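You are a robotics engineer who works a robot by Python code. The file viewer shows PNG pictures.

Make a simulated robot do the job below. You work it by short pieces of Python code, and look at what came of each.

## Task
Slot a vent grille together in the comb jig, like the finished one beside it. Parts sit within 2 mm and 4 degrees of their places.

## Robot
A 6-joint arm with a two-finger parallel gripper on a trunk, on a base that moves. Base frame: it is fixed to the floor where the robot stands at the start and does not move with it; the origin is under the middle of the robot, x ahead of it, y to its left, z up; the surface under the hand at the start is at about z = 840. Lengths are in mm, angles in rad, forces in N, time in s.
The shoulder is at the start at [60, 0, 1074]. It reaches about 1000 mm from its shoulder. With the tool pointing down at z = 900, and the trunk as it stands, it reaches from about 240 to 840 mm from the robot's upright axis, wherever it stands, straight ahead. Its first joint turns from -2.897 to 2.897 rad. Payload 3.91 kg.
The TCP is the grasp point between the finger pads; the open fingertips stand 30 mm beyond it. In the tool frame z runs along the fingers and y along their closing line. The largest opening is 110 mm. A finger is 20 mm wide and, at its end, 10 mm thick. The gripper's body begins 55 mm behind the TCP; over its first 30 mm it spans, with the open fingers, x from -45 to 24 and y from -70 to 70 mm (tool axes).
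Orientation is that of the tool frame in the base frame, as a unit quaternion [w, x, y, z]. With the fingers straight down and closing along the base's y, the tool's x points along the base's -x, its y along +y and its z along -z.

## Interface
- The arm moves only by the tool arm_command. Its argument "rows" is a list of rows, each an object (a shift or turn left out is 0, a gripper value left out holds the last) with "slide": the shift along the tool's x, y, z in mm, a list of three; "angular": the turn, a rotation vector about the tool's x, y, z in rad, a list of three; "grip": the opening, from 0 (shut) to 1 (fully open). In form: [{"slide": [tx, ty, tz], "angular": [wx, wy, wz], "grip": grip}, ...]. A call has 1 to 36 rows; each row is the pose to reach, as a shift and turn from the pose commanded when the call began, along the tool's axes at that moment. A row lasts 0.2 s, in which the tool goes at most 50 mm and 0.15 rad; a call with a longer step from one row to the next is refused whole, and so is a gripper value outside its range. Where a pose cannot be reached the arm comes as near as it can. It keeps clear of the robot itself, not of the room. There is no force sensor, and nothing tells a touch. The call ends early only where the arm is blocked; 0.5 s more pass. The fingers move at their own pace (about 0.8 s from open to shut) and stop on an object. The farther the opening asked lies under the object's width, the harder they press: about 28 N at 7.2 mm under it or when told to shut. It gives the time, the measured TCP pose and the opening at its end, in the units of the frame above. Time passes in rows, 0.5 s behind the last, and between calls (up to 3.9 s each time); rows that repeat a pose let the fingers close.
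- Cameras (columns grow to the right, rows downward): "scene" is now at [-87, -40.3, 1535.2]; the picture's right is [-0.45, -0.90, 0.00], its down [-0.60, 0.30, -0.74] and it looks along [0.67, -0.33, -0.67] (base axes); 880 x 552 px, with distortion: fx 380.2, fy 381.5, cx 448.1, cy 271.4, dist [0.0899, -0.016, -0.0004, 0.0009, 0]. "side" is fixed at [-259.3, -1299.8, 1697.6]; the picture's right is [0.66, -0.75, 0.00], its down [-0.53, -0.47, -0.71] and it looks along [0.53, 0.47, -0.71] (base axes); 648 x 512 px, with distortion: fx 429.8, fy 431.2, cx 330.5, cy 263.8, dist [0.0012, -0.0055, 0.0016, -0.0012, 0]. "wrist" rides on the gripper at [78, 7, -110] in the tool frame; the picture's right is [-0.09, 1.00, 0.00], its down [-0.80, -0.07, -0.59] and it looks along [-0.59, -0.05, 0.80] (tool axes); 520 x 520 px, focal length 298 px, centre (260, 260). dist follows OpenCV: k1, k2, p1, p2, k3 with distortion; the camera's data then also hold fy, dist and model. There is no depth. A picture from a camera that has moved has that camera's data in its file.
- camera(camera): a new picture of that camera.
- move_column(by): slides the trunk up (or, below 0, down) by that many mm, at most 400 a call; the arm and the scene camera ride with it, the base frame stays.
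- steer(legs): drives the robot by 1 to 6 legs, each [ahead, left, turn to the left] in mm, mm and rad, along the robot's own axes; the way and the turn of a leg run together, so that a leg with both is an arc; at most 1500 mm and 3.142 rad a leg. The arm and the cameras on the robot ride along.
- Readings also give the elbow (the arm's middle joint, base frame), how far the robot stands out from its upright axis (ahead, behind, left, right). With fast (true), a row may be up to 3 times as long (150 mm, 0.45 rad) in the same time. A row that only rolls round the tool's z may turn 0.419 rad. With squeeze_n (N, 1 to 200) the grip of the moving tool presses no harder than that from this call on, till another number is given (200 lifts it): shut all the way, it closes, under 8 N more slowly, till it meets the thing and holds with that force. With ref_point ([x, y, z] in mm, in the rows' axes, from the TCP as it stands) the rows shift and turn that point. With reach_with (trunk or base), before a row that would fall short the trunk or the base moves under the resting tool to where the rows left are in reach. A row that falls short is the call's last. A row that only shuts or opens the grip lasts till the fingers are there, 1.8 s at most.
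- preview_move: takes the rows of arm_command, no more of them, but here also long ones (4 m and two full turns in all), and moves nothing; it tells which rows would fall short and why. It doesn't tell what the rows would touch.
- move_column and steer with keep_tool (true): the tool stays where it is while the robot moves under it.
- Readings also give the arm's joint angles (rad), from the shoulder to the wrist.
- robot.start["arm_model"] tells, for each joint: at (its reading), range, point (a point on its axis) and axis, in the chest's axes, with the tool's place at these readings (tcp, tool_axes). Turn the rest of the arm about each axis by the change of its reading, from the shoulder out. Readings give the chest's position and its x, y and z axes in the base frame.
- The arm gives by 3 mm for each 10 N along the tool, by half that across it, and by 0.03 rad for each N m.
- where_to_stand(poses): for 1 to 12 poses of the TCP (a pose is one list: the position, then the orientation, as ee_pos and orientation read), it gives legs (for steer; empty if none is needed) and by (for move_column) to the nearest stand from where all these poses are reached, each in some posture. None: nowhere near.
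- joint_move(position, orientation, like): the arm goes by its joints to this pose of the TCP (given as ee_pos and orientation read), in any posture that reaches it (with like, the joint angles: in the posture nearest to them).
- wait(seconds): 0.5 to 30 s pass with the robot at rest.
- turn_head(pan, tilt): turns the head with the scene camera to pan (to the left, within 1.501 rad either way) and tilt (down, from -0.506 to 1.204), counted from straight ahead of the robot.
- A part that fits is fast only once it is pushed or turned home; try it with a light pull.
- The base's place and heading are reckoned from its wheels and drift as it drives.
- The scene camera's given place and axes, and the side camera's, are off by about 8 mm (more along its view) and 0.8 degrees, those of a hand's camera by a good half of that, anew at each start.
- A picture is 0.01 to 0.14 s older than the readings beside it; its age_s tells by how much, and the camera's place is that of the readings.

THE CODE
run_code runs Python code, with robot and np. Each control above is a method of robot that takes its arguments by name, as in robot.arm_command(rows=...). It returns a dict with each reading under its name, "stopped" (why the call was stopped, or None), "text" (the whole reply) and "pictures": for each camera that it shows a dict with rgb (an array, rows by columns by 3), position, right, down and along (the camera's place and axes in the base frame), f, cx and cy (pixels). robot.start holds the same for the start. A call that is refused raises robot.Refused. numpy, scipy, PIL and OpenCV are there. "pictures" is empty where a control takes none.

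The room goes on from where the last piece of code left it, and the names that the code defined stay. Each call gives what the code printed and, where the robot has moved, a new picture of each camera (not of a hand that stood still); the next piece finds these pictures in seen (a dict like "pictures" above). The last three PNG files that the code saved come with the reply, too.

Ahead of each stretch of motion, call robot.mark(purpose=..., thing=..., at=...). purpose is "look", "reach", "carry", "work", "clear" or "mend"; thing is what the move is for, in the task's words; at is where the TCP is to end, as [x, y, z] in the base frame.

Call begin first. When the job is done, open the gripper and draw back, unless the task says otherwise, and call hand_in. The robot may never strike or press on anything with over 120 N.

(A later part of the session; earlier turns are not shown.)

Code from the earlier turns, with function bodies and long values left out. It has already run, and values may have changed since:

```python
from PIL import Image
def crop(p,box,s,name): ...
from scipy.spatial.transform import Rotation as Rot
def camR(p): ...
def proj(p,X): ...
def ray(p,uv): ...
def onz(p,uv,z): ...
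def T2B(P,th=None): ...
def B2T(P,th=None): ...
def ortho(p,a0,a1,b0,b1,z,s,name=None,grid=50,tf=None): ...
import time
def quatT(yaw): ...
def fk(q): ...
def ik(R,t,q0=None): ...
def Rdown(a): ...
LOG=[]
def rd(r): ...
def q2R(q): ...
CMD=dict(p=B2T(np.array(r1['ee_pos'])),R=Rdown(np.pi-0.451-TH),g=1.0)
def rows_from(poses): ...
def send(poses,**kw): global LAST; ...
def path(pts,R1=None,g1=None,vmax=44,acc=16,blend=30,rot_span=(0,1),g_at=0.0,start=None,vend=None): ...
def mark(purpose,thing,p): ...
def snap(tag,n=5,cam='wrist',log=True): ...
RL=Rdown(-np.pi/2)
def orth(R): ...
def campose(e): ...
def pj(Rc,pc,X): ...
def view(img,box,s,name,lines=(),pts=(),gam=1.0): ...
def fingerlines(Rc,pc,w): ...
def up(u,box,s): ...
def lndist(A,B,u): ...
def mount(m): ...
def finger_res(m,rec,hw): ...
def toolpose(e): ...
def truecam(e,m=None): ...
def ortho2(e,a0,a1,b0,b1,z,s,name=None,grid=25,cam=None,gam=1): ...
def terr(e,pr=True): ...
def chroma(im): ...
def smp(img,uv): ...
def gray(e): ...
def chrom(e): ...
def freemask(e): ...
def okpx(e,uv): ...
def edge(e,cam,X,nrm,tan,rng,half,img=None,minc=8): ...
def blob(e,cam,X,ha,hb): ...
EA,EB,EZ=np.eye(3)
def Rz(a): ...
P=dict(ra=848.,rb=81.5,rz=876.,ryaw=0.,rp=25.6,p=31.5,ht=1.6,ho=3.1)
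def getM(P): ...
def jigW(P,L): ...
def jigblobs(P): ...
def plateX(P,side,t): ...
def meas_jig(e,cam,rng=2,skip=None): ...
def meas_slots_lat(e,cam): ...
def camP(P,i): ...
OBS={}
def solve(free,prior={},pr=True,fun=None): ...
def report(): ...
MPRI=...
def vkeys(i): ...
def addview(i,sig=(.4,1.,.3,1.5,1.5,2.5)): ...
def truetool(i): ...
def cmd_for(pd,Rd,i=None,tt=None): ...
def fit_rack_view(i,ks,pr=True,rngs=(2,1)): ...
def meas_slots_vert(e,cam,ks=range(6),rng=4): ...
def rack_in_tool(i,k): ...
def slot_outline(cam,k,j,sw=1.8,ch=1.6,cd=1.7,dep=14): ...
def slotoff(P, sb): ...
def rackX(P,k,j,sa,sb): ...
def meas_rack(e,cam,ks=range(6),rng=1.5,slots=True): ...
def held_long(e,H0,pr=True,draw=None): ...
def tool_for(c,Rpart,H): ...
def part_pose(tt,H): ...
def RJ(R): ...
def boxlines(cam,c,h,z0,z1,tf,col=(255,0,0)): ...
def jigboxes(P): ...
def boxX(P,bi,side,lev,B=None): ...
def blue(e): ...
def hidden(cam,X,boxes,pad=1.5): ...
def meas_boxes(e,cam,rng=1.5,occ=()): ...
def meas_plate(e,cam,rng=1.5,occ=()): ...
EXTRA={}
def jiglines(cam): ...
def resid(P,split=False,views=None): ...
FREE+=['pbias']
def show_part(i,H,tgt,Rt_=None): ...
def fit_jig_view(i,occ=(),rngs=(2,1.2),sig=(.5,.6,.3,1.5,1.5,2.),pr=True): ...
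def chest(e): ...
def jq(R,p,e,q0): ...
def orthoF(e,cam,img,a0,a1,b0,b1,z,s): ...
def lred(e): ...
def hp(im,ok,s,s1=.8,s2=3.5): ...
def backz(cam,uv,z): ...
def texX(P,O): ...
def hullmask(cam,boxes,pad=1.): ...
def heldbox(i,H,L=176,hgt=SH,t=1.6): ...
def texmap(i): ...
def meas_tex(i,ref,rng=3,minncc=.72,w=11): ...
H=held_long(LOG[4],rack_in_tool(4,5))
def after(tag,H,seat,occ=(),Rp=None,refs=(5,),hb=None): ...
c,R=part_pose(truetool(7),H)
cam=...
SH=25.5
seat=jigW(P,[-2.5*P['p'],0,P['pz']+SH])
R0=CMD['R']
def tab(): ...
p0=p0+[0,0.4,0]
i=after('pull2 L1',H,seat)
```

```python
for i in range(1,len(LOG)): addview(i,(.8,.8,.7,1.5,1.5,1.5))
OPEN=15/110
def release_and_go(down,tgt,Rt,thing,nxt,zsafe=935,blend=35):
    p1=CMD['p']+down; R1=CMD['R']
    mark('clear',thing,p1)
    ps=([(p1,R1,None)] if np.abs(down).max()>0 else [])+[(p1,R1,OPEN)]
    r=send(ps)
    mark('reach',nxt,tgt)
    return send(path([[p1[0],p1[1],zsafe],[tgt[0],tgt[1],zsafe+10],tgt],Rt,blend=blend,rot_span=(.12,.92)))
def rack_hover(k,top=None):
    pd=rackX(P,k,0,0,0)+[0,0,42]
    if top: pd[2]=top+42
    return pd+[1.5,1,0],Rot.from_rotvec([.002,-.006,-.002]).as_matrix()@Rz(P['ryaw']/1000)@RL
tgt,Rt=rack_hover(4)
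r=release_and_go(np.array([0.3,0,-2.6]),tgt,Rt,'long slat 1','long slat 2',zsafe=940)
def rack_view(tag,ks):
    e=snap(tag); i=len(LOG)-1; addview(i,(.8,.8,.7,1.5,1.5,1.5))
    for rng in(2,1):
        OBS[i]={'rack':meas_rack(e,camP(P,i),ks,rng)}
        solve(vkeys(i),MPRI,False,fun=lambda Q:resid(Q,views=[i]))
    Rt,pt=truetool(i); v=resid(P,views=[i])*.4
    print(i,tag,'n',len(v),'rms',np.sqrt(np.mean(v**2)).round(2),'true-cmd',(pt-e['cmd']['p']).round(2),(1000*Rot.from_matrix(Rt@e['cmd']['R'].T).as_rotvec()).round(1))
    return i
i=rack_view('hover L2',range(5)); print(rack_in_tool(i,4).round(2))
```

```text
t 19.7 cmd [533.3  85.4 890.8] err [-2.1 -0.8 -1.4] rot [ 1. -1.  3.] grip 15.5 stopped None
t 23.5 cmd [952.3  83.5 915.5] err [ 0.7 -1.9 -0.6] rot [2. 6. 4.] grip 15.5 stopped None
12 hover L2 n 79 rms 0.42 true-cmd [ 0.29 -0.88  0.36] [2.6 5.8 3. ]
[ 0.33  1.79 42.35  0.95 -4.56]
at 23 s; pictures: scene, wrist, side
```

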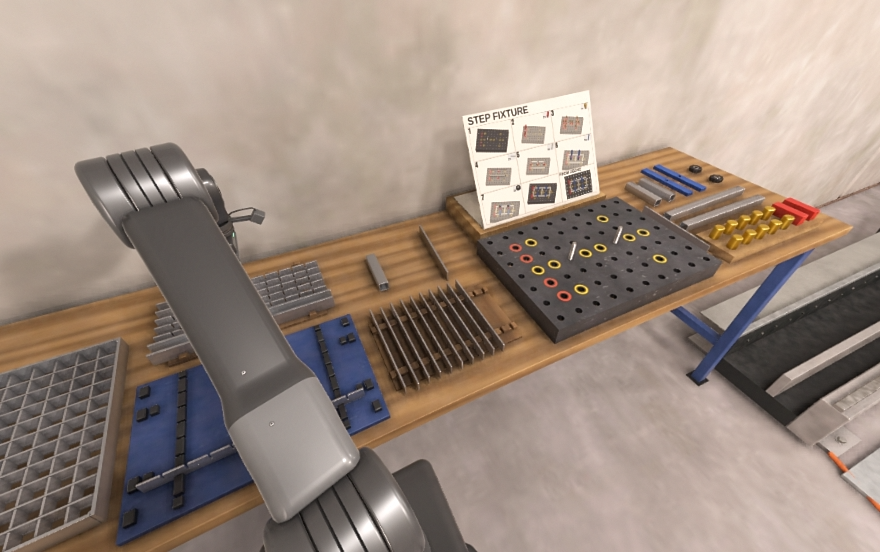

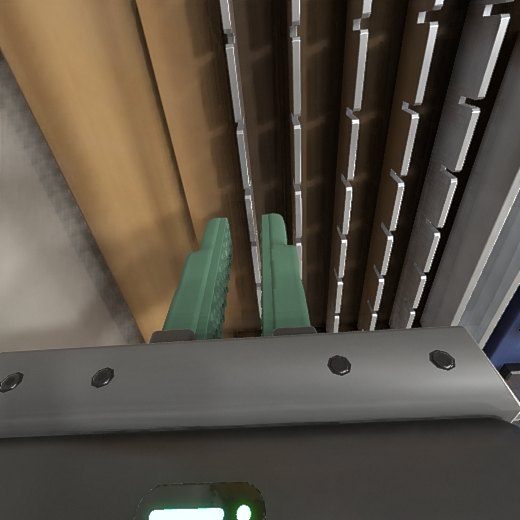

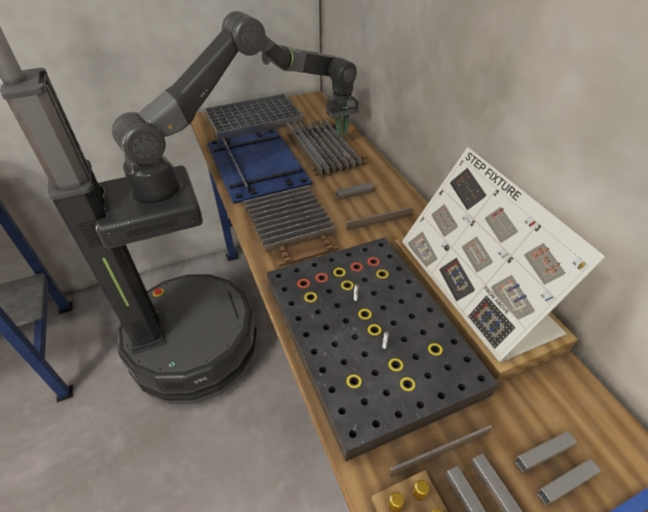

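```python
LS={}  # placed long slats: slot index -> True
def slatX(P,k,j,sa,sb):
    k,j,sa,sb=np.broadcast_arrays(*map(np.asarray,(k,j,sa,sb))); ob,oz=slotoff(P,sb); ki=k.astype(int)
    la,lb,ly=[np.array([P.get(n+str(q),0.) for q in range(6)])[ki] for n in('la','lb','ly')]
    b=j*P['p']+ob
    return jigW(P,np.stack([(k-2.5)*P['p']+sa*P['ht']+la-b*ly/1000,b+lb,oz+P['pz']+P['sh']],-1))
P['sh']=SH
EXTRA['lng']=lambda P,O:slatX(P,*O[:,:4].T)
def red(e):
    if 'rr' not in e: e['rr']=np.asarray(e['pic'].get('f32',e['pic']['rgb']),np.float32)[...,:2].mean(2)
    return e['rr']
def meas_lng(e,cam,ks,rng=1.5,occ=()):
    O=[]
    for k in ks:
        for j in np.arange(-5,6):
            for sa in(-1,1):
                X=slatX(P,k,j,sa,0)
                if any(hidden(cam,X+s*EB,occ) for s in(-8,0,8)): continue
                m=edge(e,cam,X,sa*EA,EB,rng,8,img=red(e),minc=5)
                if m: O.append((k,j,sa,0,*m[0],*m[1]))
        for j in np.arange(-4.5,5):
            X=slatX(P,k,j,0,0); ang=np.degrees(np.arctan2(X[1]-cam[1][1],cam[1][2]-X[2]))
            if hidden(cam,X,occ,3): continue
            for sg in(-1,1):
                if sg*ang>-6:
                    m=edge(e,cam,slatX(P,k,j,0,2*sg),-sg*EB,EA,rng+.3,.7,img=red(e))
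                    if m: O.append((k,j,0,2*sg,*m[0],*m[1]))
    return np.array(O).reshape(-1,8)
def lbox(k):
    c=slatX(P,k,0,0,0); return c-[2.3,176,SH],c+[2.3,176,0]
def placed_boxes(): return [lbox(k) for k in LS]
def add_long(k,d,rot):
    LS[k]=True; P['la%d'%k],P['lb%d'%k],P['ly%d'%k]=0.,float(d[1]),0.
    MPRI['la%d'%k]=(0,.4); MPRI['lb%d'%k]=(float(d[1]),.4); MPRI['ly%d'%k]=(0,2)
add_long(0,[0,.1,0],0)
def jig_view(tag,H=None,seat=None,Rp=None,hb=None,refs=(5,),n=5):
    e=snap(tag,n); i=len(LOG)-1; addview(i,(.8,.8,.7,1.5,1.5,1.5)); refit(i,H,seat,Rp,hb,refs); return i
def refit(i,H=None,seat=None,Rp=None,hb=None,refs=(5,)):
    e=LOG[i]; own=[k+str(q) for q in LS for k in('la','lb','ly')]
    for rng in(2.2,1.2):
        held=[(hb or heldbox)(i,H)] if H is not None else []
        e['occ']=placed_boxes()+held; cam=camP(P,i)
        OBS[i]=dict(box=meas_boxes(e,cam,rng,e['occ']),plate=meas_plate(e,cam,rng,e['occ']),tex=np.vstack([meas_tex(i,r) for r in refs]),lng=meas_lng(e,cam,LS,rng,held))
        sd_=solve(vkeys(i)+own,MPRI,False,fun=lambda Q:resid(Q,views=[i]))
    Rt,pt=truetool(i)
    print(i,e['tag'],{k:(len(v),round(float(np.sqrt(np.mean((v*.4)**2))),2)) for k,v in resid(P,True,[i]).items()},'sd',np.round([sd_[k] for k in vkeys(i)[:3]],2),'true-cmd',(pt-e['cmd']['p']).round(2),(1000*Rot.from_matrix(Rt@e['cmd']['R'].T).as_rotvec()).round(1))
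    print('   long slats a,b,yaw',[np.round([P[k+str(q)] for k in('la','lb','ly')],2).tolist() for q in LS])
    if H is not None: return show_part(i,H,seat,Rp)
def pick_long(k,name):
    pd=rackX(P,k,0,0,0)+[0,0,14]; pc_,Rc_=cmd_for(pd,Rz(P['ryaw']/1000)@RL)
    mark('reach',name,pc_)
    r=send(path([pc_],Rc_,acc=10)+[(pc_,Rc_,0.0)])
    assert 1<r['grip_width']<4 and not r['stopped']
    i=rack_view('grip '+name,range(k+1)); H0=rack_in_tool(i,k); H=held_long(LOG[i],H0); H[1]=.15; H[3]=0.
    return H
def carry_long(H,slot,name):
    seat=jigW(P,[(slot-2.5)*P['p'],0,P['pz']+SH]); pd,Rd=tool_for(seat+[0,0,19],RJ(RL),H)
    pd=pd+[.5,.7,0]; Rd=Rot.from_rotvec([.001,-.003,-.002]).as_matrix()@Rd; p0=CMD['p'].copy()
    mark('carry',name,pd)
    r=send(path([[p0[0],p0[1],955],[pd[0],pd[1],955],pd],Rd,blend=35,acc=13,rot_span=(.15,.9)))
    assert not r['stopped']
    return seat,jig_view('hover '+name,H,seat)
H=pick_long(4,'long slat 2')
seat,i=carry_long(H,1,'long slat 2'); held_long(LOG[i],H)
```

```text
t 25.2 cmd [950.5  83.4 887.1] err [0.9 0.2 0.1] rot [-2. -5.  3.] grip 2.3 stopped None
13 grip long slat 2 n 68 rms 0.71 true-cmd [-0.37 -1.52  1.81] [ 1.6 -1.5  5.4]
held [-0.47  0.23 15.09  1.16  0.39] n 18 res [ 0.2  0.3  0.3  0.3  0.4 -0.2]
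t 28.4 cmd [565.   84.5 911. ] err [-3.  -0.4  0.5] rot [ 3.  1. -2.] grip 2.3 stopped None
14 hover long slat 2 {'plate14': (2, 0.56), 'tex14': (170, 0.25), 'lng14': (8, 0.19)} sd [0.11 0.12 0.15] true-cmd [-2.04  0.34  1.98] [1.  4.4 4. ]
   long slats a,b,yaw [[1.96, 0.17, 0.67]]
part top centre - target [-1.56  1.07 20.99] rot [2.  1.4 2. ]
held [-0.56  0.25 15.17  2.07  0.65] n 18 res [ 0.4  0.4  0.5  0.4  0.2 -0.1]
at 28 s; pictures: scene, wrist, side
```

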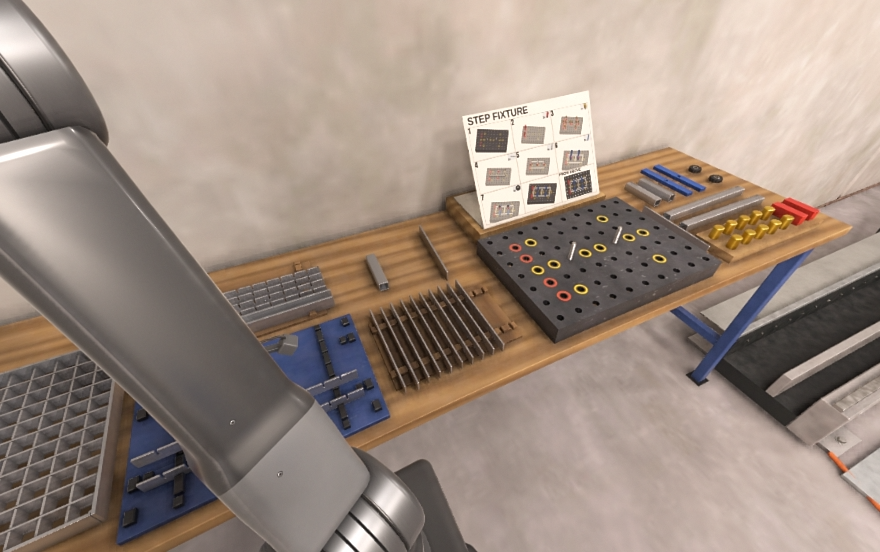

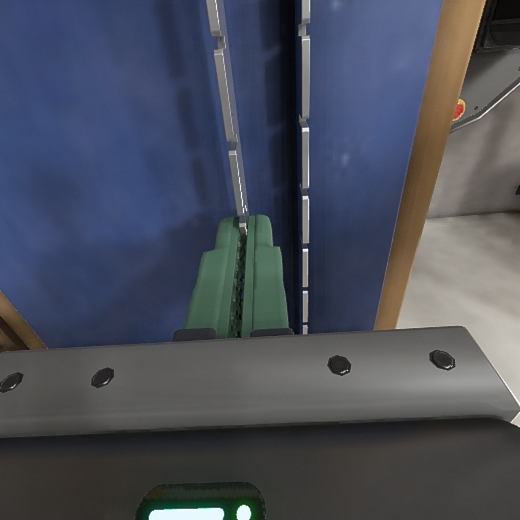

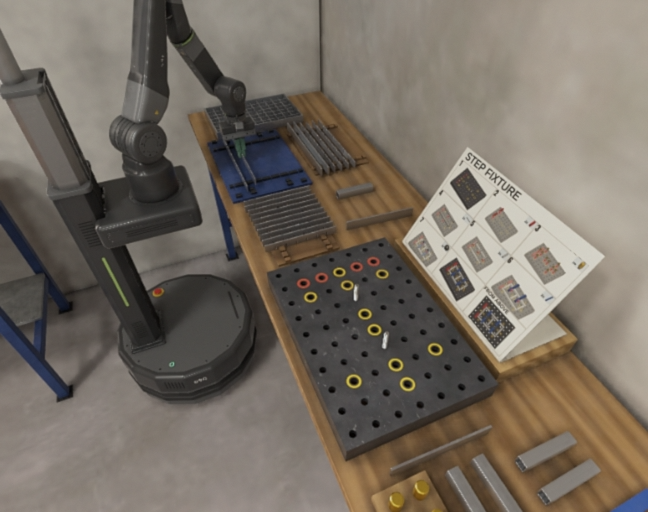

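```python
def lng_lines(cam,ks,nominal=True):
    Q=dict(P)
    if nominal:
        for q in range(6): Q['la%d'%q]=Q['lb%d'%q]=Q['ly%d'%q]=0.
    L=[]
    for k in ks:
        for j in range(-5,6):
            for sa in(-1,1):
                A,B=slatX(Q,k,j-.4,sa,0),slatX(Q,k,j+.4,sa,0)
                if min(((A-cam[1])@cam[0])[2],((B-cam[1])@cam[0])[2])>20:
                    L.append((pj(*cam,A),pj(*cam,B))); L.append((pj(*cam,A-SH*EZ),pj(*cam,B-SH*EZ),(0,255,0)))
    return L
cam=camP(P,14)
a=view(LOG[14]['pic']['f32'],(270,0,340,335),4.5,None,lng_lines(cam,[0]),OBS[14]['lng'][:,4:6]); b=view(LOG[14]['pic']['f32'],(270,0,340,335),4.5,None,gam=.7)
Image.fromarray(np.hstack([a,b])).save('a.png')
O=OBS[13]['rack']; print(np.c_[O[:,:4],resid(P,True,[13])['rack13']*.4].round(1).tolist())
```

```text
[[0.0, -1.0, -1.0, 0.0, 0.3], [0.0, -1.0, 1.0, 0.0, 0.2], [0.0, 0.0, -1.0, 0.0, -0.1], [0.0, 0.0, 1.0, 0.0, 0.1], [0.0, 1.0, -1.0, 0.0, -0.0], [0.0, 1.0, 1.0, 0.0, 0.1], [0.0, -1.5, 0.0, 2.0, -2.2], [0.0, -0.5, 0.0, -1.0, 0.3], [0.0, -0.5, 0.0, 2.0, 0.2], [0.0, 0.5, 0.0, -1.0, -0.3], [0.0, 0.5, 0.0, 2.0, 0.1], [0.0, 1.5, 0.0, -1.0, 0.0], [0.0, 1.5, 0.0, 2.0, -0.1], [1.0, -2.0, -1.0, 0.0, 0.6], [1.0, -2.0, 1.0, 0.0, 0.3], [1.0, -1.0, -1.0, 0.0, 0.3], [1.0, -1.0, 1.0, 0.0, -0.0], [1.0, 0.0, -1.0, 0.0, -0.0], [1.0, 0.0, 1.0, 0.0, -0.0], [1.0, 1.0, -1.0, 0.0, -0.0], [1.0, 1.0, 1.0, 0.0, -0.1], [1.0, -2.5, 0.0, 2.0, -0.5], [1.0, -1.5, 0.0, 2.0, 0.3], [1.0, -0.5, 0.0, -1.0, -0.2], [1.0, -0.5, 0.0, 2.0, 0.2], [1.0, 0.5, 0.0, -1.0, -0.1], [1.0, 0.5, 0.0, 2.0, -0.1], [1.0, 1.5, 0.0, -1.0, -0.2], [1.0, 1.5, 0.0, 2.0, 0.1], [2.0, -2.0, -1.0, 0.0, 0.7], [2.0, -2.0, 1.0, 0.0, 0.2], [2.0, -1.0, -1.0, 0.0, 0.3], [2.0, -1.0, 1.0, 0.0, -0.0], [2.0, 0.0, -1.0, 0.0, 0.1], [2.0, 0.0, 1.0, 0.0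, -0.1], [2.0, 1.0, -1.0, 0.0, 0.1], [2.0, 1.0, 1.0, 0.0, -0.1], [2.0, -2.5, 0.0, 2.0, -0.3], [2.0, -1.5, 0.0, 2.0, 0.1], [2.0, -0.5, 0.0, -1.0, 0.4], [2.0, -0.5, 0.0, 2.0, 0.3], [2.0, 0.5, 0.0, -1.0, -0.2], [2.0, 0.5, 0.0, 2.0, -0.1], [2.0, 1.5, 0.0, -1.0, 0.1], [2.0, 1.5, 0.0, 2.0, -0.1], [3.0, -2.0, -1.0, 0.0, 0.7], [3.0, -2.0, 1.0, 0.0, -0.0], [3.0, -1.0, -1.0, 0.0, 0.3], [3.0, -1.0, 1.0, 0.0, -0.0], [3.0, 0.0, -1.0, 0.0, -0.1], [3.0, 0.0, 1.0, 0.0, -0.1], [3.0, 1.0, -1.0, 0.0, 0.1], [3.0, 1.0, 1.0, 0.0, -0.0], [3.0, -2.5, 0.0, 2.0, 3.5], [3.0, -1.5, 0.0, 2.0, 0.2], [3.0, -0.5, 0.0, -1.0, 0.5], [3.0, -0.5, 0.0, 2.0, 0.2], [3.0, 0.5, 0.0, -1.0, -0.2], [3.0, 0.5, 0.0, 2.0, 0.4], [3.0, 1.5, 0.0, -1.0, -0.2], [3.0, 1.5, 0.0, 2.0, 0.2], [4.0, -2.0, -1.0, 0.0, -1.6], [4.0, -2.0, 1.0, 0.0, 2.0], [4.0, -1.0, -1.0, 0.0, -1.7], [4.0, -1.0, 1.0, 0.0, 1.7], [4.0, -2.5, 0.0, 2.0, -0.9], [4.0, -1.5, 0.0, 2.0, 0.2]]
at 28 s; pictures: a.png
```

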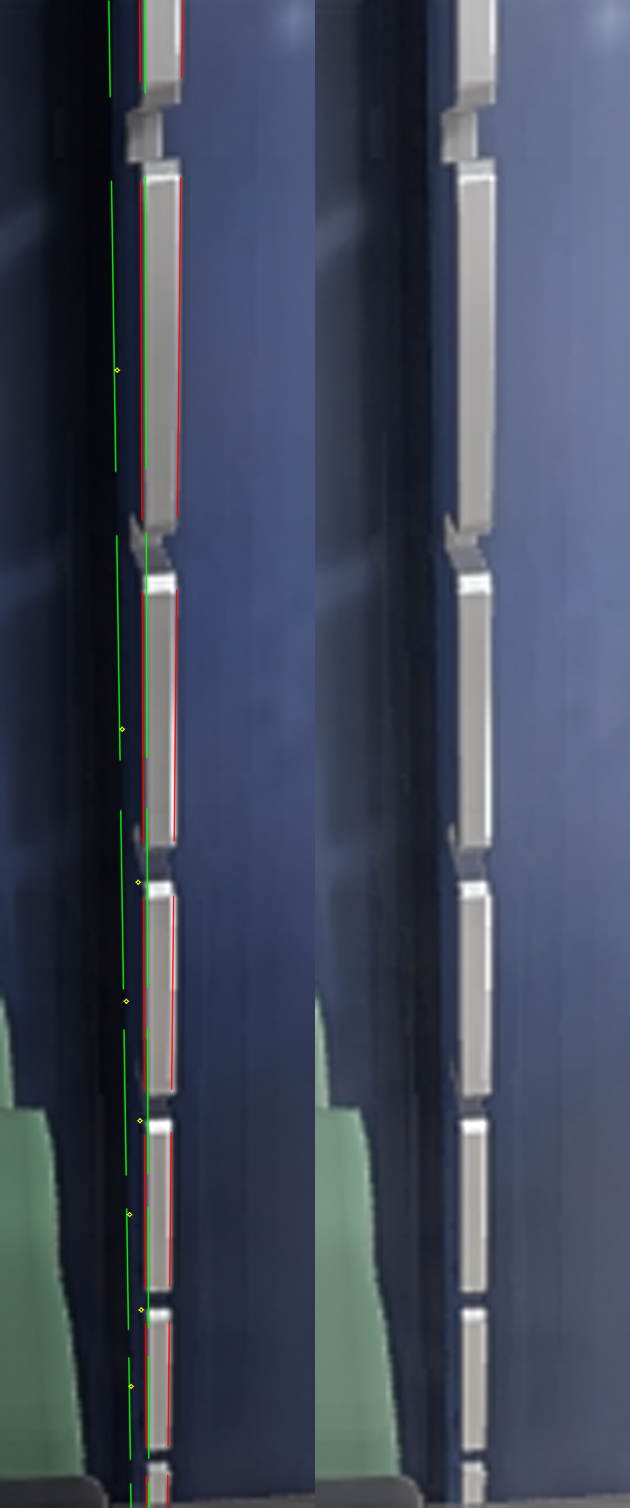

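```python
def prune(i,thr=1.1):
    R_=resid(P,True,[i])
    for k in list(OBS[i]):
        if len(OBS[i][k]): OBS[i][k]=OBS[i][k][np.abs(R_[k+str(i)])*.4<thr]
def refit(i,H=None,seat=None,Rp=None,hb=None,refs=(5,)):
    e=LOG[i]; own=[k+str(q) for q in LS for k in('la','lb','ly')]; fun=lambda Q:resid(Q,views=[i])
    for it,rng in enumerate((2.5,1.2,.9)):
        held=[(hb or heldbox)(i,H)] if H is not None else []
        e['occ']=placed_boxes()+held; cam=camP(P,i)
        OBS[i]=dict(tex=np.vstack([meas_tex(i,r,rng=4 if it==0 else 2.5) for r in refs]),plate=meas_plate(e,cam,rng,e['occ']))
        if it or len(OBS[i]['tex'])<16: OBS[i].update(box=meas_boxes(e,cam,rng,e['occ']),lng=meas_lng(e,cam,LS,rng,held))
        fr=vkeys(i)+(own if it else []); solve(fr,MPRI,False,fun=fun); prune(i); sd_=solve(fr,MPRI,False,fun=fun)
    Rt,pt=truetool(i)
    print(i,e['tag'],{k:(len(v),round(float(np.sqrt(np.mean((v*.4)**2))),2)) for k,v in resid(P,True,[i]).items()},'sd',np.round([sd_[k] for k in vkeys(i)[:3]],2),'true-cmd',(pt-e['cmd']['p']).round(2),(1000*Rot.from_matrix(Rt@e['cmd']['R'].T).as_rotvec()).round(1))
    print('   long slats a,b,yaw',[np.round([P[k+str(q)] for k in('la','lb','ly')],2).tolist() for q in LS])
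    if H is not None: return show_part(i,H,seat,Rp)
def rack_refit(i,ks):
    e=LOG[i]; fun=lambda Q:resid(Q,views=[i])
    for rng in(2.5,1.2,.8):
        OBS[i]={'rack':meas_rack(e,camP(P,i),ks,rng)}
        solve(vkeys(i),MPRI,False,fun=fun); prune(i); solve(vkeys(i),MPRI,False,fun=fun)
    Rt,pt=truetool(i); v=resid(P,views=[i])*.4
    print(i,e['tag'],'n',len(v),'rms',np.sqrt(np.mean(v**2)).round(2),'true-cmd',(pt-e['cmd']['p']).round(2),(1000*Rot.from_matrix(Rt@e['cmd']['R'].T).as_rotvec()).round(1))
def rack_view(tag,ks):
    e=snap(tag); i=len(LOG)-1; addview(i,(.8,.8,.7,1.5,1.5,1.5)); rack_refit(i,ks); return i
rack_refit(4,range(5)); rack_refit(12,range(5)); rack_refit(13,range(4))
add_long(0,[0,.1,0],0); refit(14,H,seat)
def allfree(): 
    return FREE+[k+str(q) for q in LS for k in('la','lb','ly')]+sum([vkeys(i) for i in OBS if 'v%d_0'%i in P],[])
t0=time.time(); sd_=solve(allfree(),MPRI,False); print(time.time()-t0); print(', '.join('%s %.2f±%.2f'%(k,P[k],sd_[k]) for k in FREE)); M=getM(P)
H=held_long(LOG[13],rack_in_tool(13,4)); H[1]=.15; H[3]=0
seat=jigW(P,[-1.5*P['p'],0,P['pz']+SH]); show_part(14,H,seat); tab()
```

```text
4 grip L1 n 62 rms 0.23 true-cmd [-2.05 -0.73  1.08] [4.2 5.9 0.6]
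12 hover L2 n 77 rms 0.18 true-cmd [ 0.27 -0.85  0.32] [2.6 5.8 3.2]
13 grip long slat 2 n 60 rms 0.22 true-cmd [-0.47 -1.5   1.6 ] [ 3.  -1.2  4.8]
14 hover long slat 2 {'plate14': (11, 0.48), 'tex14': (196, 0.25), 'lng14': (15, 0.23)} sd [0.11 0.1  0.09] true-cmd [-1.92  0.26  2.13] [1.5 6.  4.4]
   long slats a,b,yaw [[-0.19, 0.19, 1.17]]
part top centre - target [-1.47  0.99 21.14] rot [2.5 3.  2.4]
5.155370235443115
ra 846.93±0.28, rb 82.93±0.32, rz 873.09±0.44, ryaw -4.13±1.07, rp 25.90±0.03, p 31.93±0.04, ht 1.62±0.01, ho 2.42±0.05, m0 0.52±0.20, m1 7.50±0.12, m2 9.76±0.35, m3 -0.67±0.67, m4 1.72±0.81, m5 -0.41±0.82, rec 0.93±0.11, hw 9.77±0.08, s0a 0.71±0.52, s0b 3.95±0.54, s0y -4.31±1.28, ja 611.24±0.25, jb 83.76±0.33, jz 862.09±0.46, jyaw -3.86±1.02, jc 1.80±0.01, cb 127.96±0.18, cw 5.87±0.09, gi 2.03±0.09, fa 114.41±0.21, go 2.95±0.17, oa 130.69±0.26, e0 164.14±0.33, e1 175.66±0.35, e2 181.23±0.29, e3 194.56±0.32, ia 7.81±0.22, ob 9.46±0.19, ea 64.25±0.18, sa 114.30±0.27, pz 851.59±0.45, pa 139.03±0.26, pb 203.46±0.36, pbias 0.74±0.18
held [-0.63  0.22 15.16  0.42 -0.93] n 18 res [ 0.2  0.2  0.2  0.2  0.3 -0.2]
part top centre - target [-1.35  1.09 21.16] rot [1.2 2.9 1.4]
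 2 rack hi     [ 981.   75. 1005.] true-cmd [-2.5  -0.56  0.08] [-2.7  8.1  2.6]  ee-cmd [-2.3  0.7  0.5]
 3 rack lo     [978.  82. 925.] true-cmd [-2.32 -1.96 -0.25] [-2.9  9.6  2.5]  ee-cmd [-0.7 -1.5 -2. ]
 4 grip L1     [979.  83. 887.] true-cmd [-2.27 -0.87  0.89] [4.2 5.6 0.9]  ee-cmd [-0.8 -2.2  0.2]
 5 jig hi L1   [534.  83. 974.] true-cmd [-2.62 -1.55  3.06] [-4.5  2.5  1.2]  ee-cmd [-1.9 -1.4  2.7]
 6 jig lo L1   [535.  86. 906.] true-cmd [-1.26 -1.38 -0.14] [-0.9  2.8  0.2]  ee-cmd [-0.5 -0.5 -1.4]
 7 seat L1     [533.  86. 891.] true-cmd [-1.31 -0.47  0.45] [-3.9  6.   2.5]  ee-cmd [-0.9 -1.6 -0.4]
 8 press L1    [533.  85. 887.] true-cmd [-1.41 -0.92  4.33] [-1.   2.9  3.1]  ee-cmd [-1.4 -0.   3.7]
 9 pull L1     [533.  85. 894.] true-cmd [-1.26 -1.24 -0.11] [0.2 5.8 2.5]  ee-cmd [-2.2 -1.3  0.2]
10 press2 L1   [533.  85. 883.] true-cmd [-1.35 -0.88  8.25] [-0.8  3.7  3. ]  ee-cmd [-0.7 -1.5  9.4]
11 pull2 L1    [533.  85. 893.] true-cmd [-1.97 -0.8  -0.03] [0.2 3.8 2.6]  ee-cmd [-2.2 -0.9  0.3]
12 hover L2    [952.  84. 915.] true-cmd [ 0.02 -1.02  0.17] [2.6 5.6 3.6]  ee-cmd [ 0.7 -1.9 -0.6]
13 grip long slat 2 [950.  83. 887.] true-cmd [-0.73 -1.68  1.41] [ 3.  -1.5  5.1]  ee-cmd [0.9 0.2 0.1]
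14 hover long slat 2 [565.  85. 911.] true-cmd [-2.84 -0.13  2.41] [1.5 5.9 4. ]  ee-cmd [-3.  -0.4  0.5]
at 28 s; pictures: none, as the robot has not moved
```

```python
def insert(H,seat,name,Rp=None,hb=None,over=.8,bias=(0,0,0),refs=(5,)):
    pd,Rd=tool_for(seat,RJ(RL) if Rp is None else Rp,H); pc_,Rc_=cmd_for(pd,Rd); pc_=pc_+bias; h=CMD['p'][2]-pc_[2]
    mark('carry',name,pc_)
    zs=[h-3,h-9,h*.25,0.5,-over] if h>18 else [h-1.5,h*.6,h*.25,-over]
    r=send([(pc_+[0,0,z],Rc_,None) for z in zs]); assert not r['stopped']
    i=jig_view('seat '+name,H,seat,Rp,hb,refs); c,R=part_pose(truetool(i),H)
    return i,c-seat
i,d=insert(H,seat,'long slat 2'); held_long(LOG[i],H)
```

```text
t 29.6 cmd [566.3  83.4 889. ] err [-2.3  0.7  3.3] rot [4. 4. 2.] grip 2.3 stopped None
15 seat long slat 2 {'plate15': (8, 0.3), 'tex15': (154, 0.31), 'lng15': (13, 0.2)} sd [0.09 0.09 0.08] true-cmd [-3.08  0.4   3.69] [3.3 6.4 6.2]
   long slats a,b,yaw [[-0.12, 0.34, 0.82]]
part top centre - target [-0.24  0.56  0.48] rot [1.8 0.6 2.2]
held [-0.63  0.2  15.   -0.02 -1.05] n 18 res [ 0.2  0.2  0.2  0.2  0.2 -0.1]
at 30 s; pictures: scene, wrist, side
```

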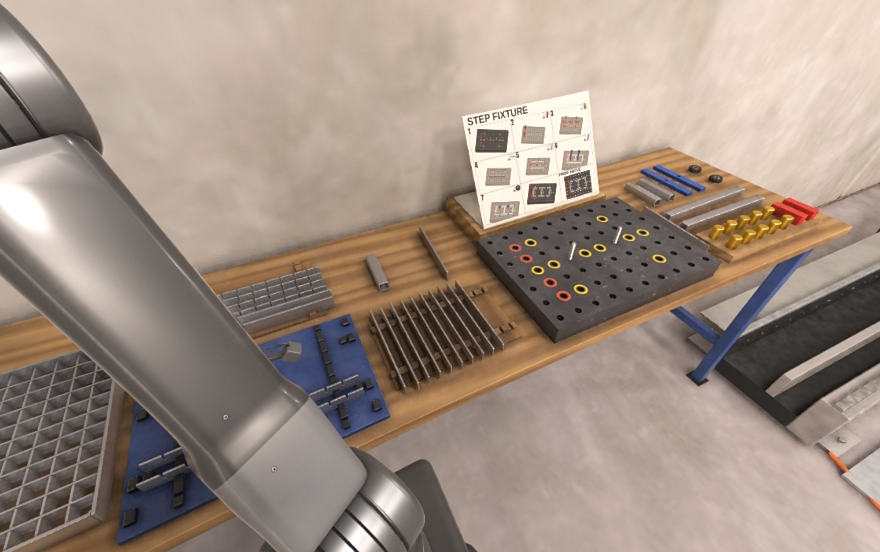

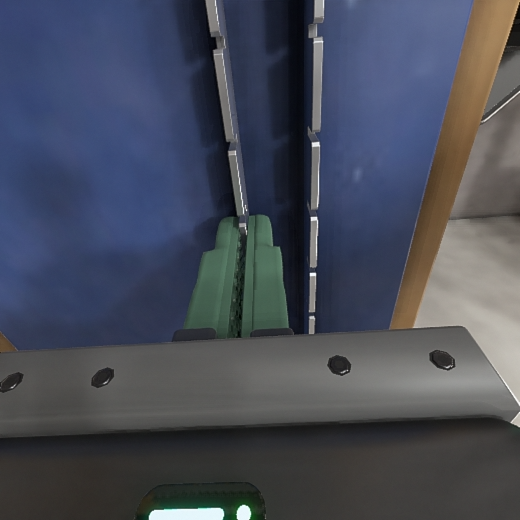

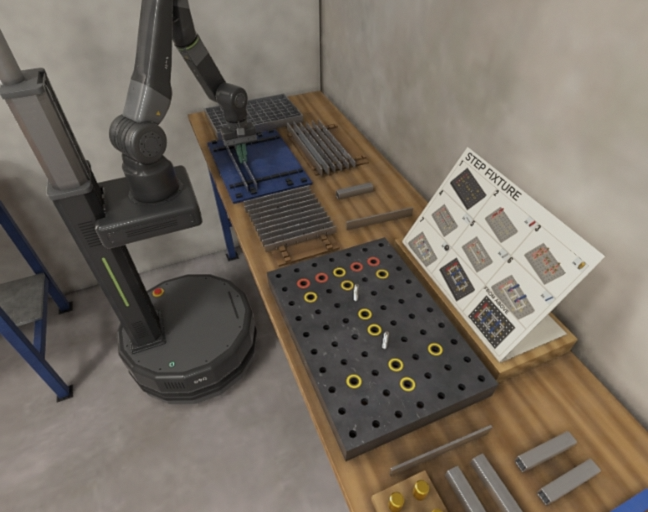

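```python
def rack_hover(k,top=None):
    pd=rackX(P,k,0,0,0)+[0,0,42]
    if top: pd[2]=top+42
    return pd+[0.5,1.2,0],Rot.from_rotvec([-.002,-.003,-.003]).as_matrix()@Rz(P['ryaw']/1000)@RL
def pick_long(k,name):
    pd=rackX(P,k,0,0,0)+[0,0,13.3]; pc_,Rc_=cmd_for(pd,Rz(P['ryaw']/1000)@RL)
    mark('reach',name,pc_)
    r=send(path([pc_],Rc_,acc=10)+[(pc_,Rc_,0.0)])
    assert 1<r['grip_width']<4 and not r['stopped']
    i=rack_view('grip '+name,range(k)); H0=rack_in_tool(i,k); H=held_long(LOG[i],H0); H[1]=.15; H[3]=0.
    return H
def carry_long(H,slot,name):
    seat=jigW(P,[(slot-2.5)*P['p'],0,P['pz']+SH]); pd,Rd=tool_for(seat+[0,0,19],RJ(RL),H)
    pd=pd+[2.3,.5,-1.5]; Rd=Rot.from_rotvec([0,-.004,-.003]).as_matrix()@Rd; p0=CMD['p'].copy()
    mark('carry',name,pd)
    r=send(path([[p0[0],p0[1],955],[pd[0],pd[1],955],pd],Rd,blend=35,acc=13,rot_span=(.15,.9)))
    assert not r['stopped']
    return seat,jig_view('hover '+name,H,seat)
def nudge(d): return np.array([0,-d[1],0]) if abs(d[1])>.35 else np.zeros(3)
nd=nudge(d); add_long(1,d+nd,0)
r=release_and_go(nd,*rack_hover(3),'long slat 2','long slat 3',zsafe=940)
i=rack_view('hover L3',range(4)); print(rack_in_tool(i,3).round(2))
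assert abs(rack_in_tool(i,3)[1])<4
H=pick_long(3,'long slat 3')
seat,i=carry_long(H,2,'long slat 3'); held_long(LOG[i],H)
```

```text
t 30.6 cmd [566.3  82.9 889. ] err [-2.4 -0.2  0.5] rot [2. 5. 2.] grip 15.5 stopped None
t 33.4 cmd [925.1  83.8 915.1] err [ 1.1  2.5 -0.8] rot [5. 4. 2.] grip 15.5 stopped None
16 hover L3 n 60 rms 0.15 true-cmd [-0.51  1.49 -0.17] [4.1 5.2 3.3]
[ 2.78 -0.11 41.83  0.28 -2.12]
t 34.9 cmd [925.1  81.1 886.6] err [ 0.3 -0.6 -0.7] rot [ 1. -7.  2.] grip 2.2 stopped None
17 grip long slat 3 n 45 rms 0.2 true-cmd [-1.18 -0.15 -0.08] [ 1.5 -3.6  3.8]
held [-1.5   0.18 12.98 -0.52  2.01] n 17 res [ 0.2  0.2  0.2  0.2  0.3 -0.2]
t 37.7 cmd [597.7  82.8 907.6] err [-3.6 -0.7  1.2] rot [-5.  4.  1.] grip 2.3 stopped None
18 hover long slat 3 {'plate18': (12, 0.46), 'tex18': (152, 0.25), 'lng18': (26, 0.2)} sd [0.12 0.1  0.07] true-cmd [-4.52 -0.92  1.66] [-4.2  5.8  4.1]
   long slats a,b,yaw [[-0.17, 0.3, 0.66], [-0.16, 0.51, -0.08]]
part top centre - target [-2.25 -0.48 19.15] rot [-4.2  1.8  1.1]
held [-1.44  0.24 12.94  1.38  2.11] n 17 res [ 0.4  0.4  0.4  0.4  0.2 -0.1]
at 38 s; pictures: scene, wrist, side
```

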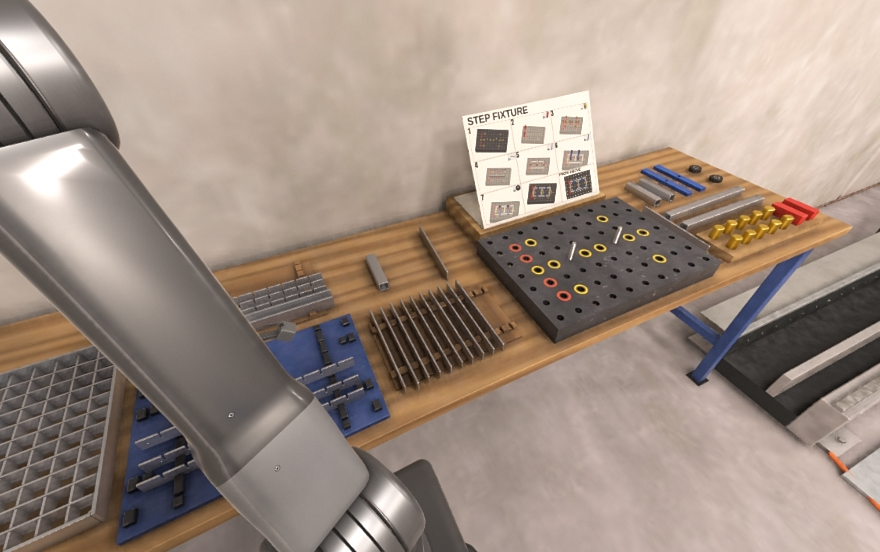

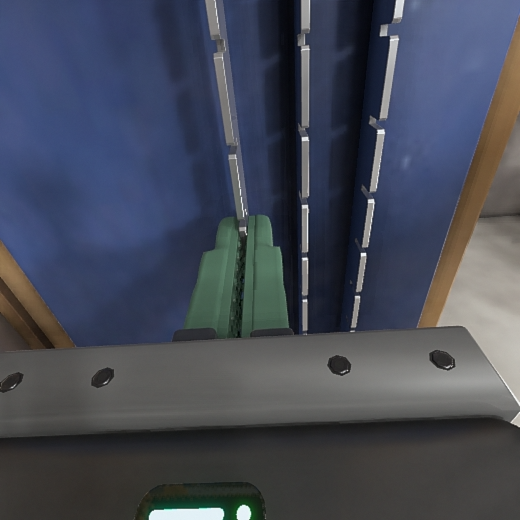

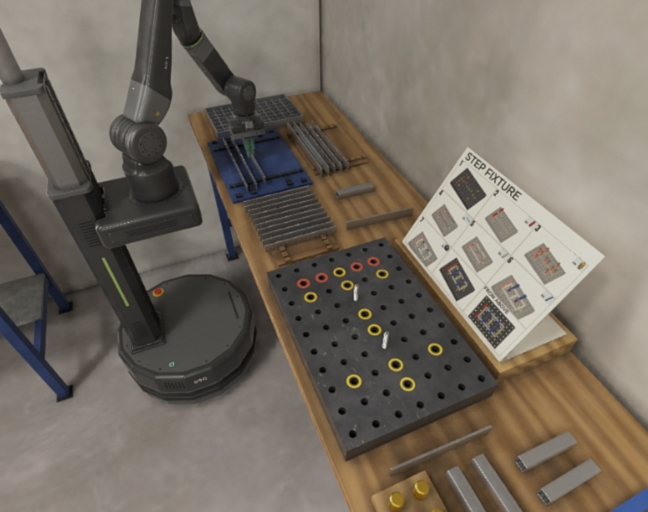

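```python
i,d=insert(H,seat,'long slat 3')
```

```text
t 38.9 cmd [599.9  83.3 887.6] err [-4.3 -1.2  2.7] rot [-5.  5.  4.] grip 2.3 stopped None
19 seat long slat 3 {'plate19': (8, 0.34), 'tex19': (96, 0.22), 'lng19': (24, 0.21)} sd [0.11 0.1  0.07] true-cmd [-4.4  -1.14  3.15] [-4.4  7.2  7.2]
   long slats a,b,yaw [[-0.03, 0.28, 1.14], [0.05, 0.52, 0.23]]
part top centre - target [ 0.1  -0.22  0.69] rot [-0.2  1.4  3.1]
at 39 s; pictures: scene, wrist, side
```

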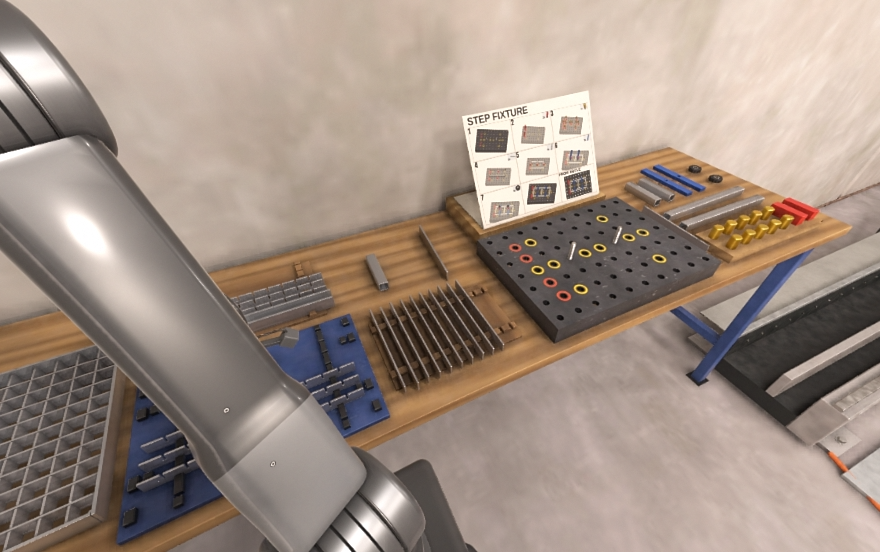

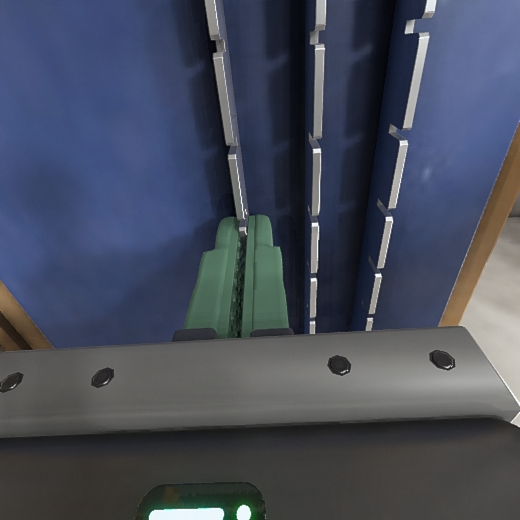

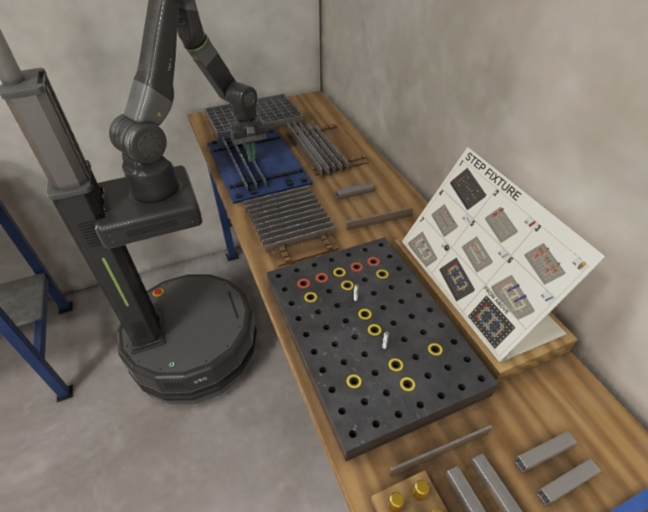

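```python
def off(i):
    e=LOG[i]; Rt,pt=truetool(i); return pt-e['cmd']['p'],Rt@e['cmd']['R'].T
ILAST=dict(rack=16,jig=18)
def pre(pd,Rd,key):
    dp,dR=off(ILAST[key]); return pd-dp,dR.T@Rd
def rack_hover(k,top=None):
    pd=rackX(P,k,0,0,0)+[0,0,42]
    if top: pd[2]=top+42
    return pre(pd,Rz(P['ryaw']/1000)@RL,'rack')
def carry_long(H,slot,name):
    seat=jigW(P,[(slot-2.5)*P['p'],0,P['pz']+SH]); pd,Rd=pre(*tool_for(seat+[0,0,19],RJ(RL),H),'jig'); p0=CMD['p'].copy()
    mark('carry',name,pd)
    r=send(path([[p0[0],p0[1],955],[pd[0],pd[1],955],pd],Rd,blend=35,acc=13,rot_span=(.15,.9)))
    assert not r['stopped']
    i=jig_view('hover '+name,H,seat); ILAST['jig']=i
    return seat,i
def next_long(n,d):
    """n slats are placed with the last still held; fetch the next one"""
    add_long(n-1,d,0); k=5-n
    release_and_go(np.zeros(3),*rack_hover(k),'long slat %d'%n,'long slat %d'%(n+1),zsafe=940)
    i=rack_view('hover L%d'%(n+1),range(k+1)); ILAST['rack']=i; print(rack_in_tool(i,k).round(2))
    assert abs(rack_in_tool(i,k)[1])<4
    H=pick_long(k,'long slat %d'%(n+1))
    seat,i=carry_long(H,n,'long slat %d'%(n+1)); held_long(LOG[i],H)
    return H,seat
H,seat=next_long(3,d)
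```

```text
t 40.0 cmd [599.9  83.3 887.6] err [-3.6 -1.8 -0.9] rot [ 3. -0.  4.] grip 15.3 stopped None
t 42.6 cmd [899.2  81.2 915.3] err [ 0.7 -0.7 -2.6] rot [-1.  4.  2.] grip 15.3 stopped None
20 hover L4 n 41 rms 0.17 true-cmd [-1.11 -0.1  -1.61] [-2.5  7.8  5.8]
[-1.86 -0.71 40.54  2.55  6.66]
t 44.0 cmd [899.8  82.8 888. ] err [-0.8  1.1  0.9] rot [-3.  3. -0.] grip 2.4 stopped None
21 grip long slat 4 n 32 rms 0.21 true-cmd [-1.49  0.49  1.19] [-3.4  6.3  0.5]
held [ 0.55  0.3  16.21 -5.9   0.74] n 20 res [ 0.2  0.2  0.5  0.2  0.2 -0.1]
t 46.6 cmd [631.9  85.2 910.6] err [-0.5  1.8 -1.1] rot [-4.  1. -2.] grip 2.1 stopped None
22 hover long slat 4 {'plate22': (11, 0.25), 'tex22': (60, 0.27), 'lng22': (44, 0.2)} sd [0.16 0.14 0.1 ] true-cmd [-2.06  1.57  1.06] [-4.6  6.3 -0.9]
   long slats a,b,yaw [[-0.15, 0.27, 1.16], [-0.03, 0.35, 0.7], [0.18, -0.07, 1.49]]
part top centre - target [ 2.45  2.48 18.41] rot [-0.4  0.4 -5. ]
held [ 0.58  0.21 15.97  0.86  1.17] n 19 res [ 0.3  0.3  0.3 -0.3 -0.1 -0.1]
at 47 s; pictures: scene, wrist, side
```

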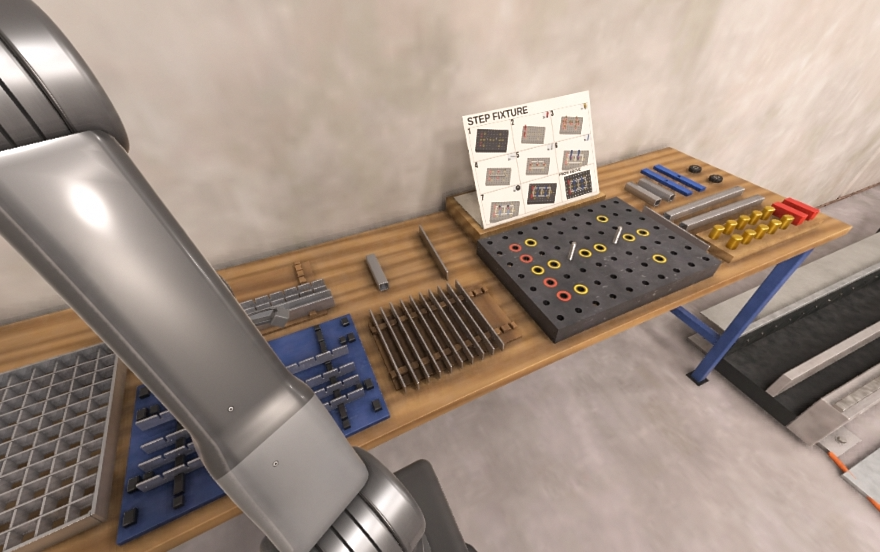

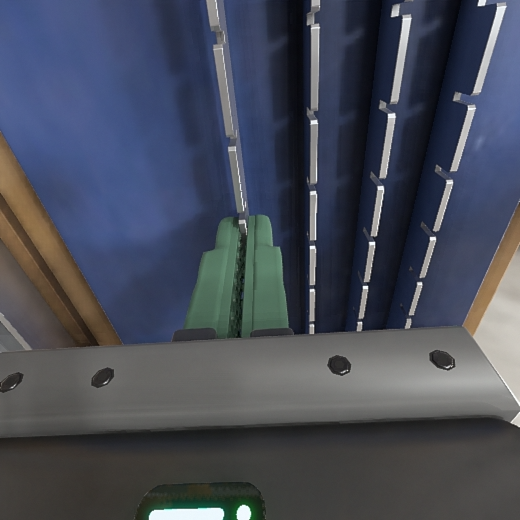

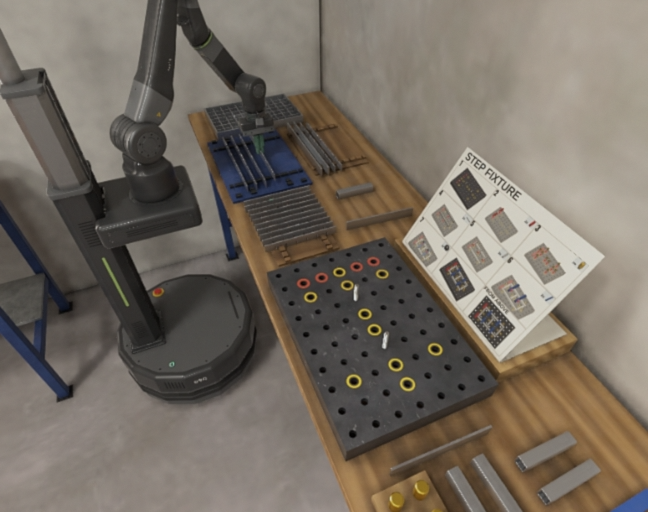

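```python
i,d=insert(H,seat,'long slat 4')
```

```text
t 47.8 cmd [629.4  82.7 891.4] err [-2.  -1.8  2.8] rot [ 1. -4. -3.] grip 2.1 stopped None
23 seat long slat 4 {'plate23': (7, 0.37), 'tex23': (54, 0.28), 'lng23': (37, 0.18)} sd [0.14 0.13 0.11] true-cmd [-2.82 -1.8   3.19] [1.  1.3 2.7]
   long slats a,b,yaw [[-0.23, 0.32, 0.16], [-0.14, 0.44, 0.42], [0.02, 0.08, 0.85]]
part top centre - target [-0.68 -3.27  1.33] rot [ 5.6 -4.9  3.6]
at 48 s; pictures: scene, wrist, side
```

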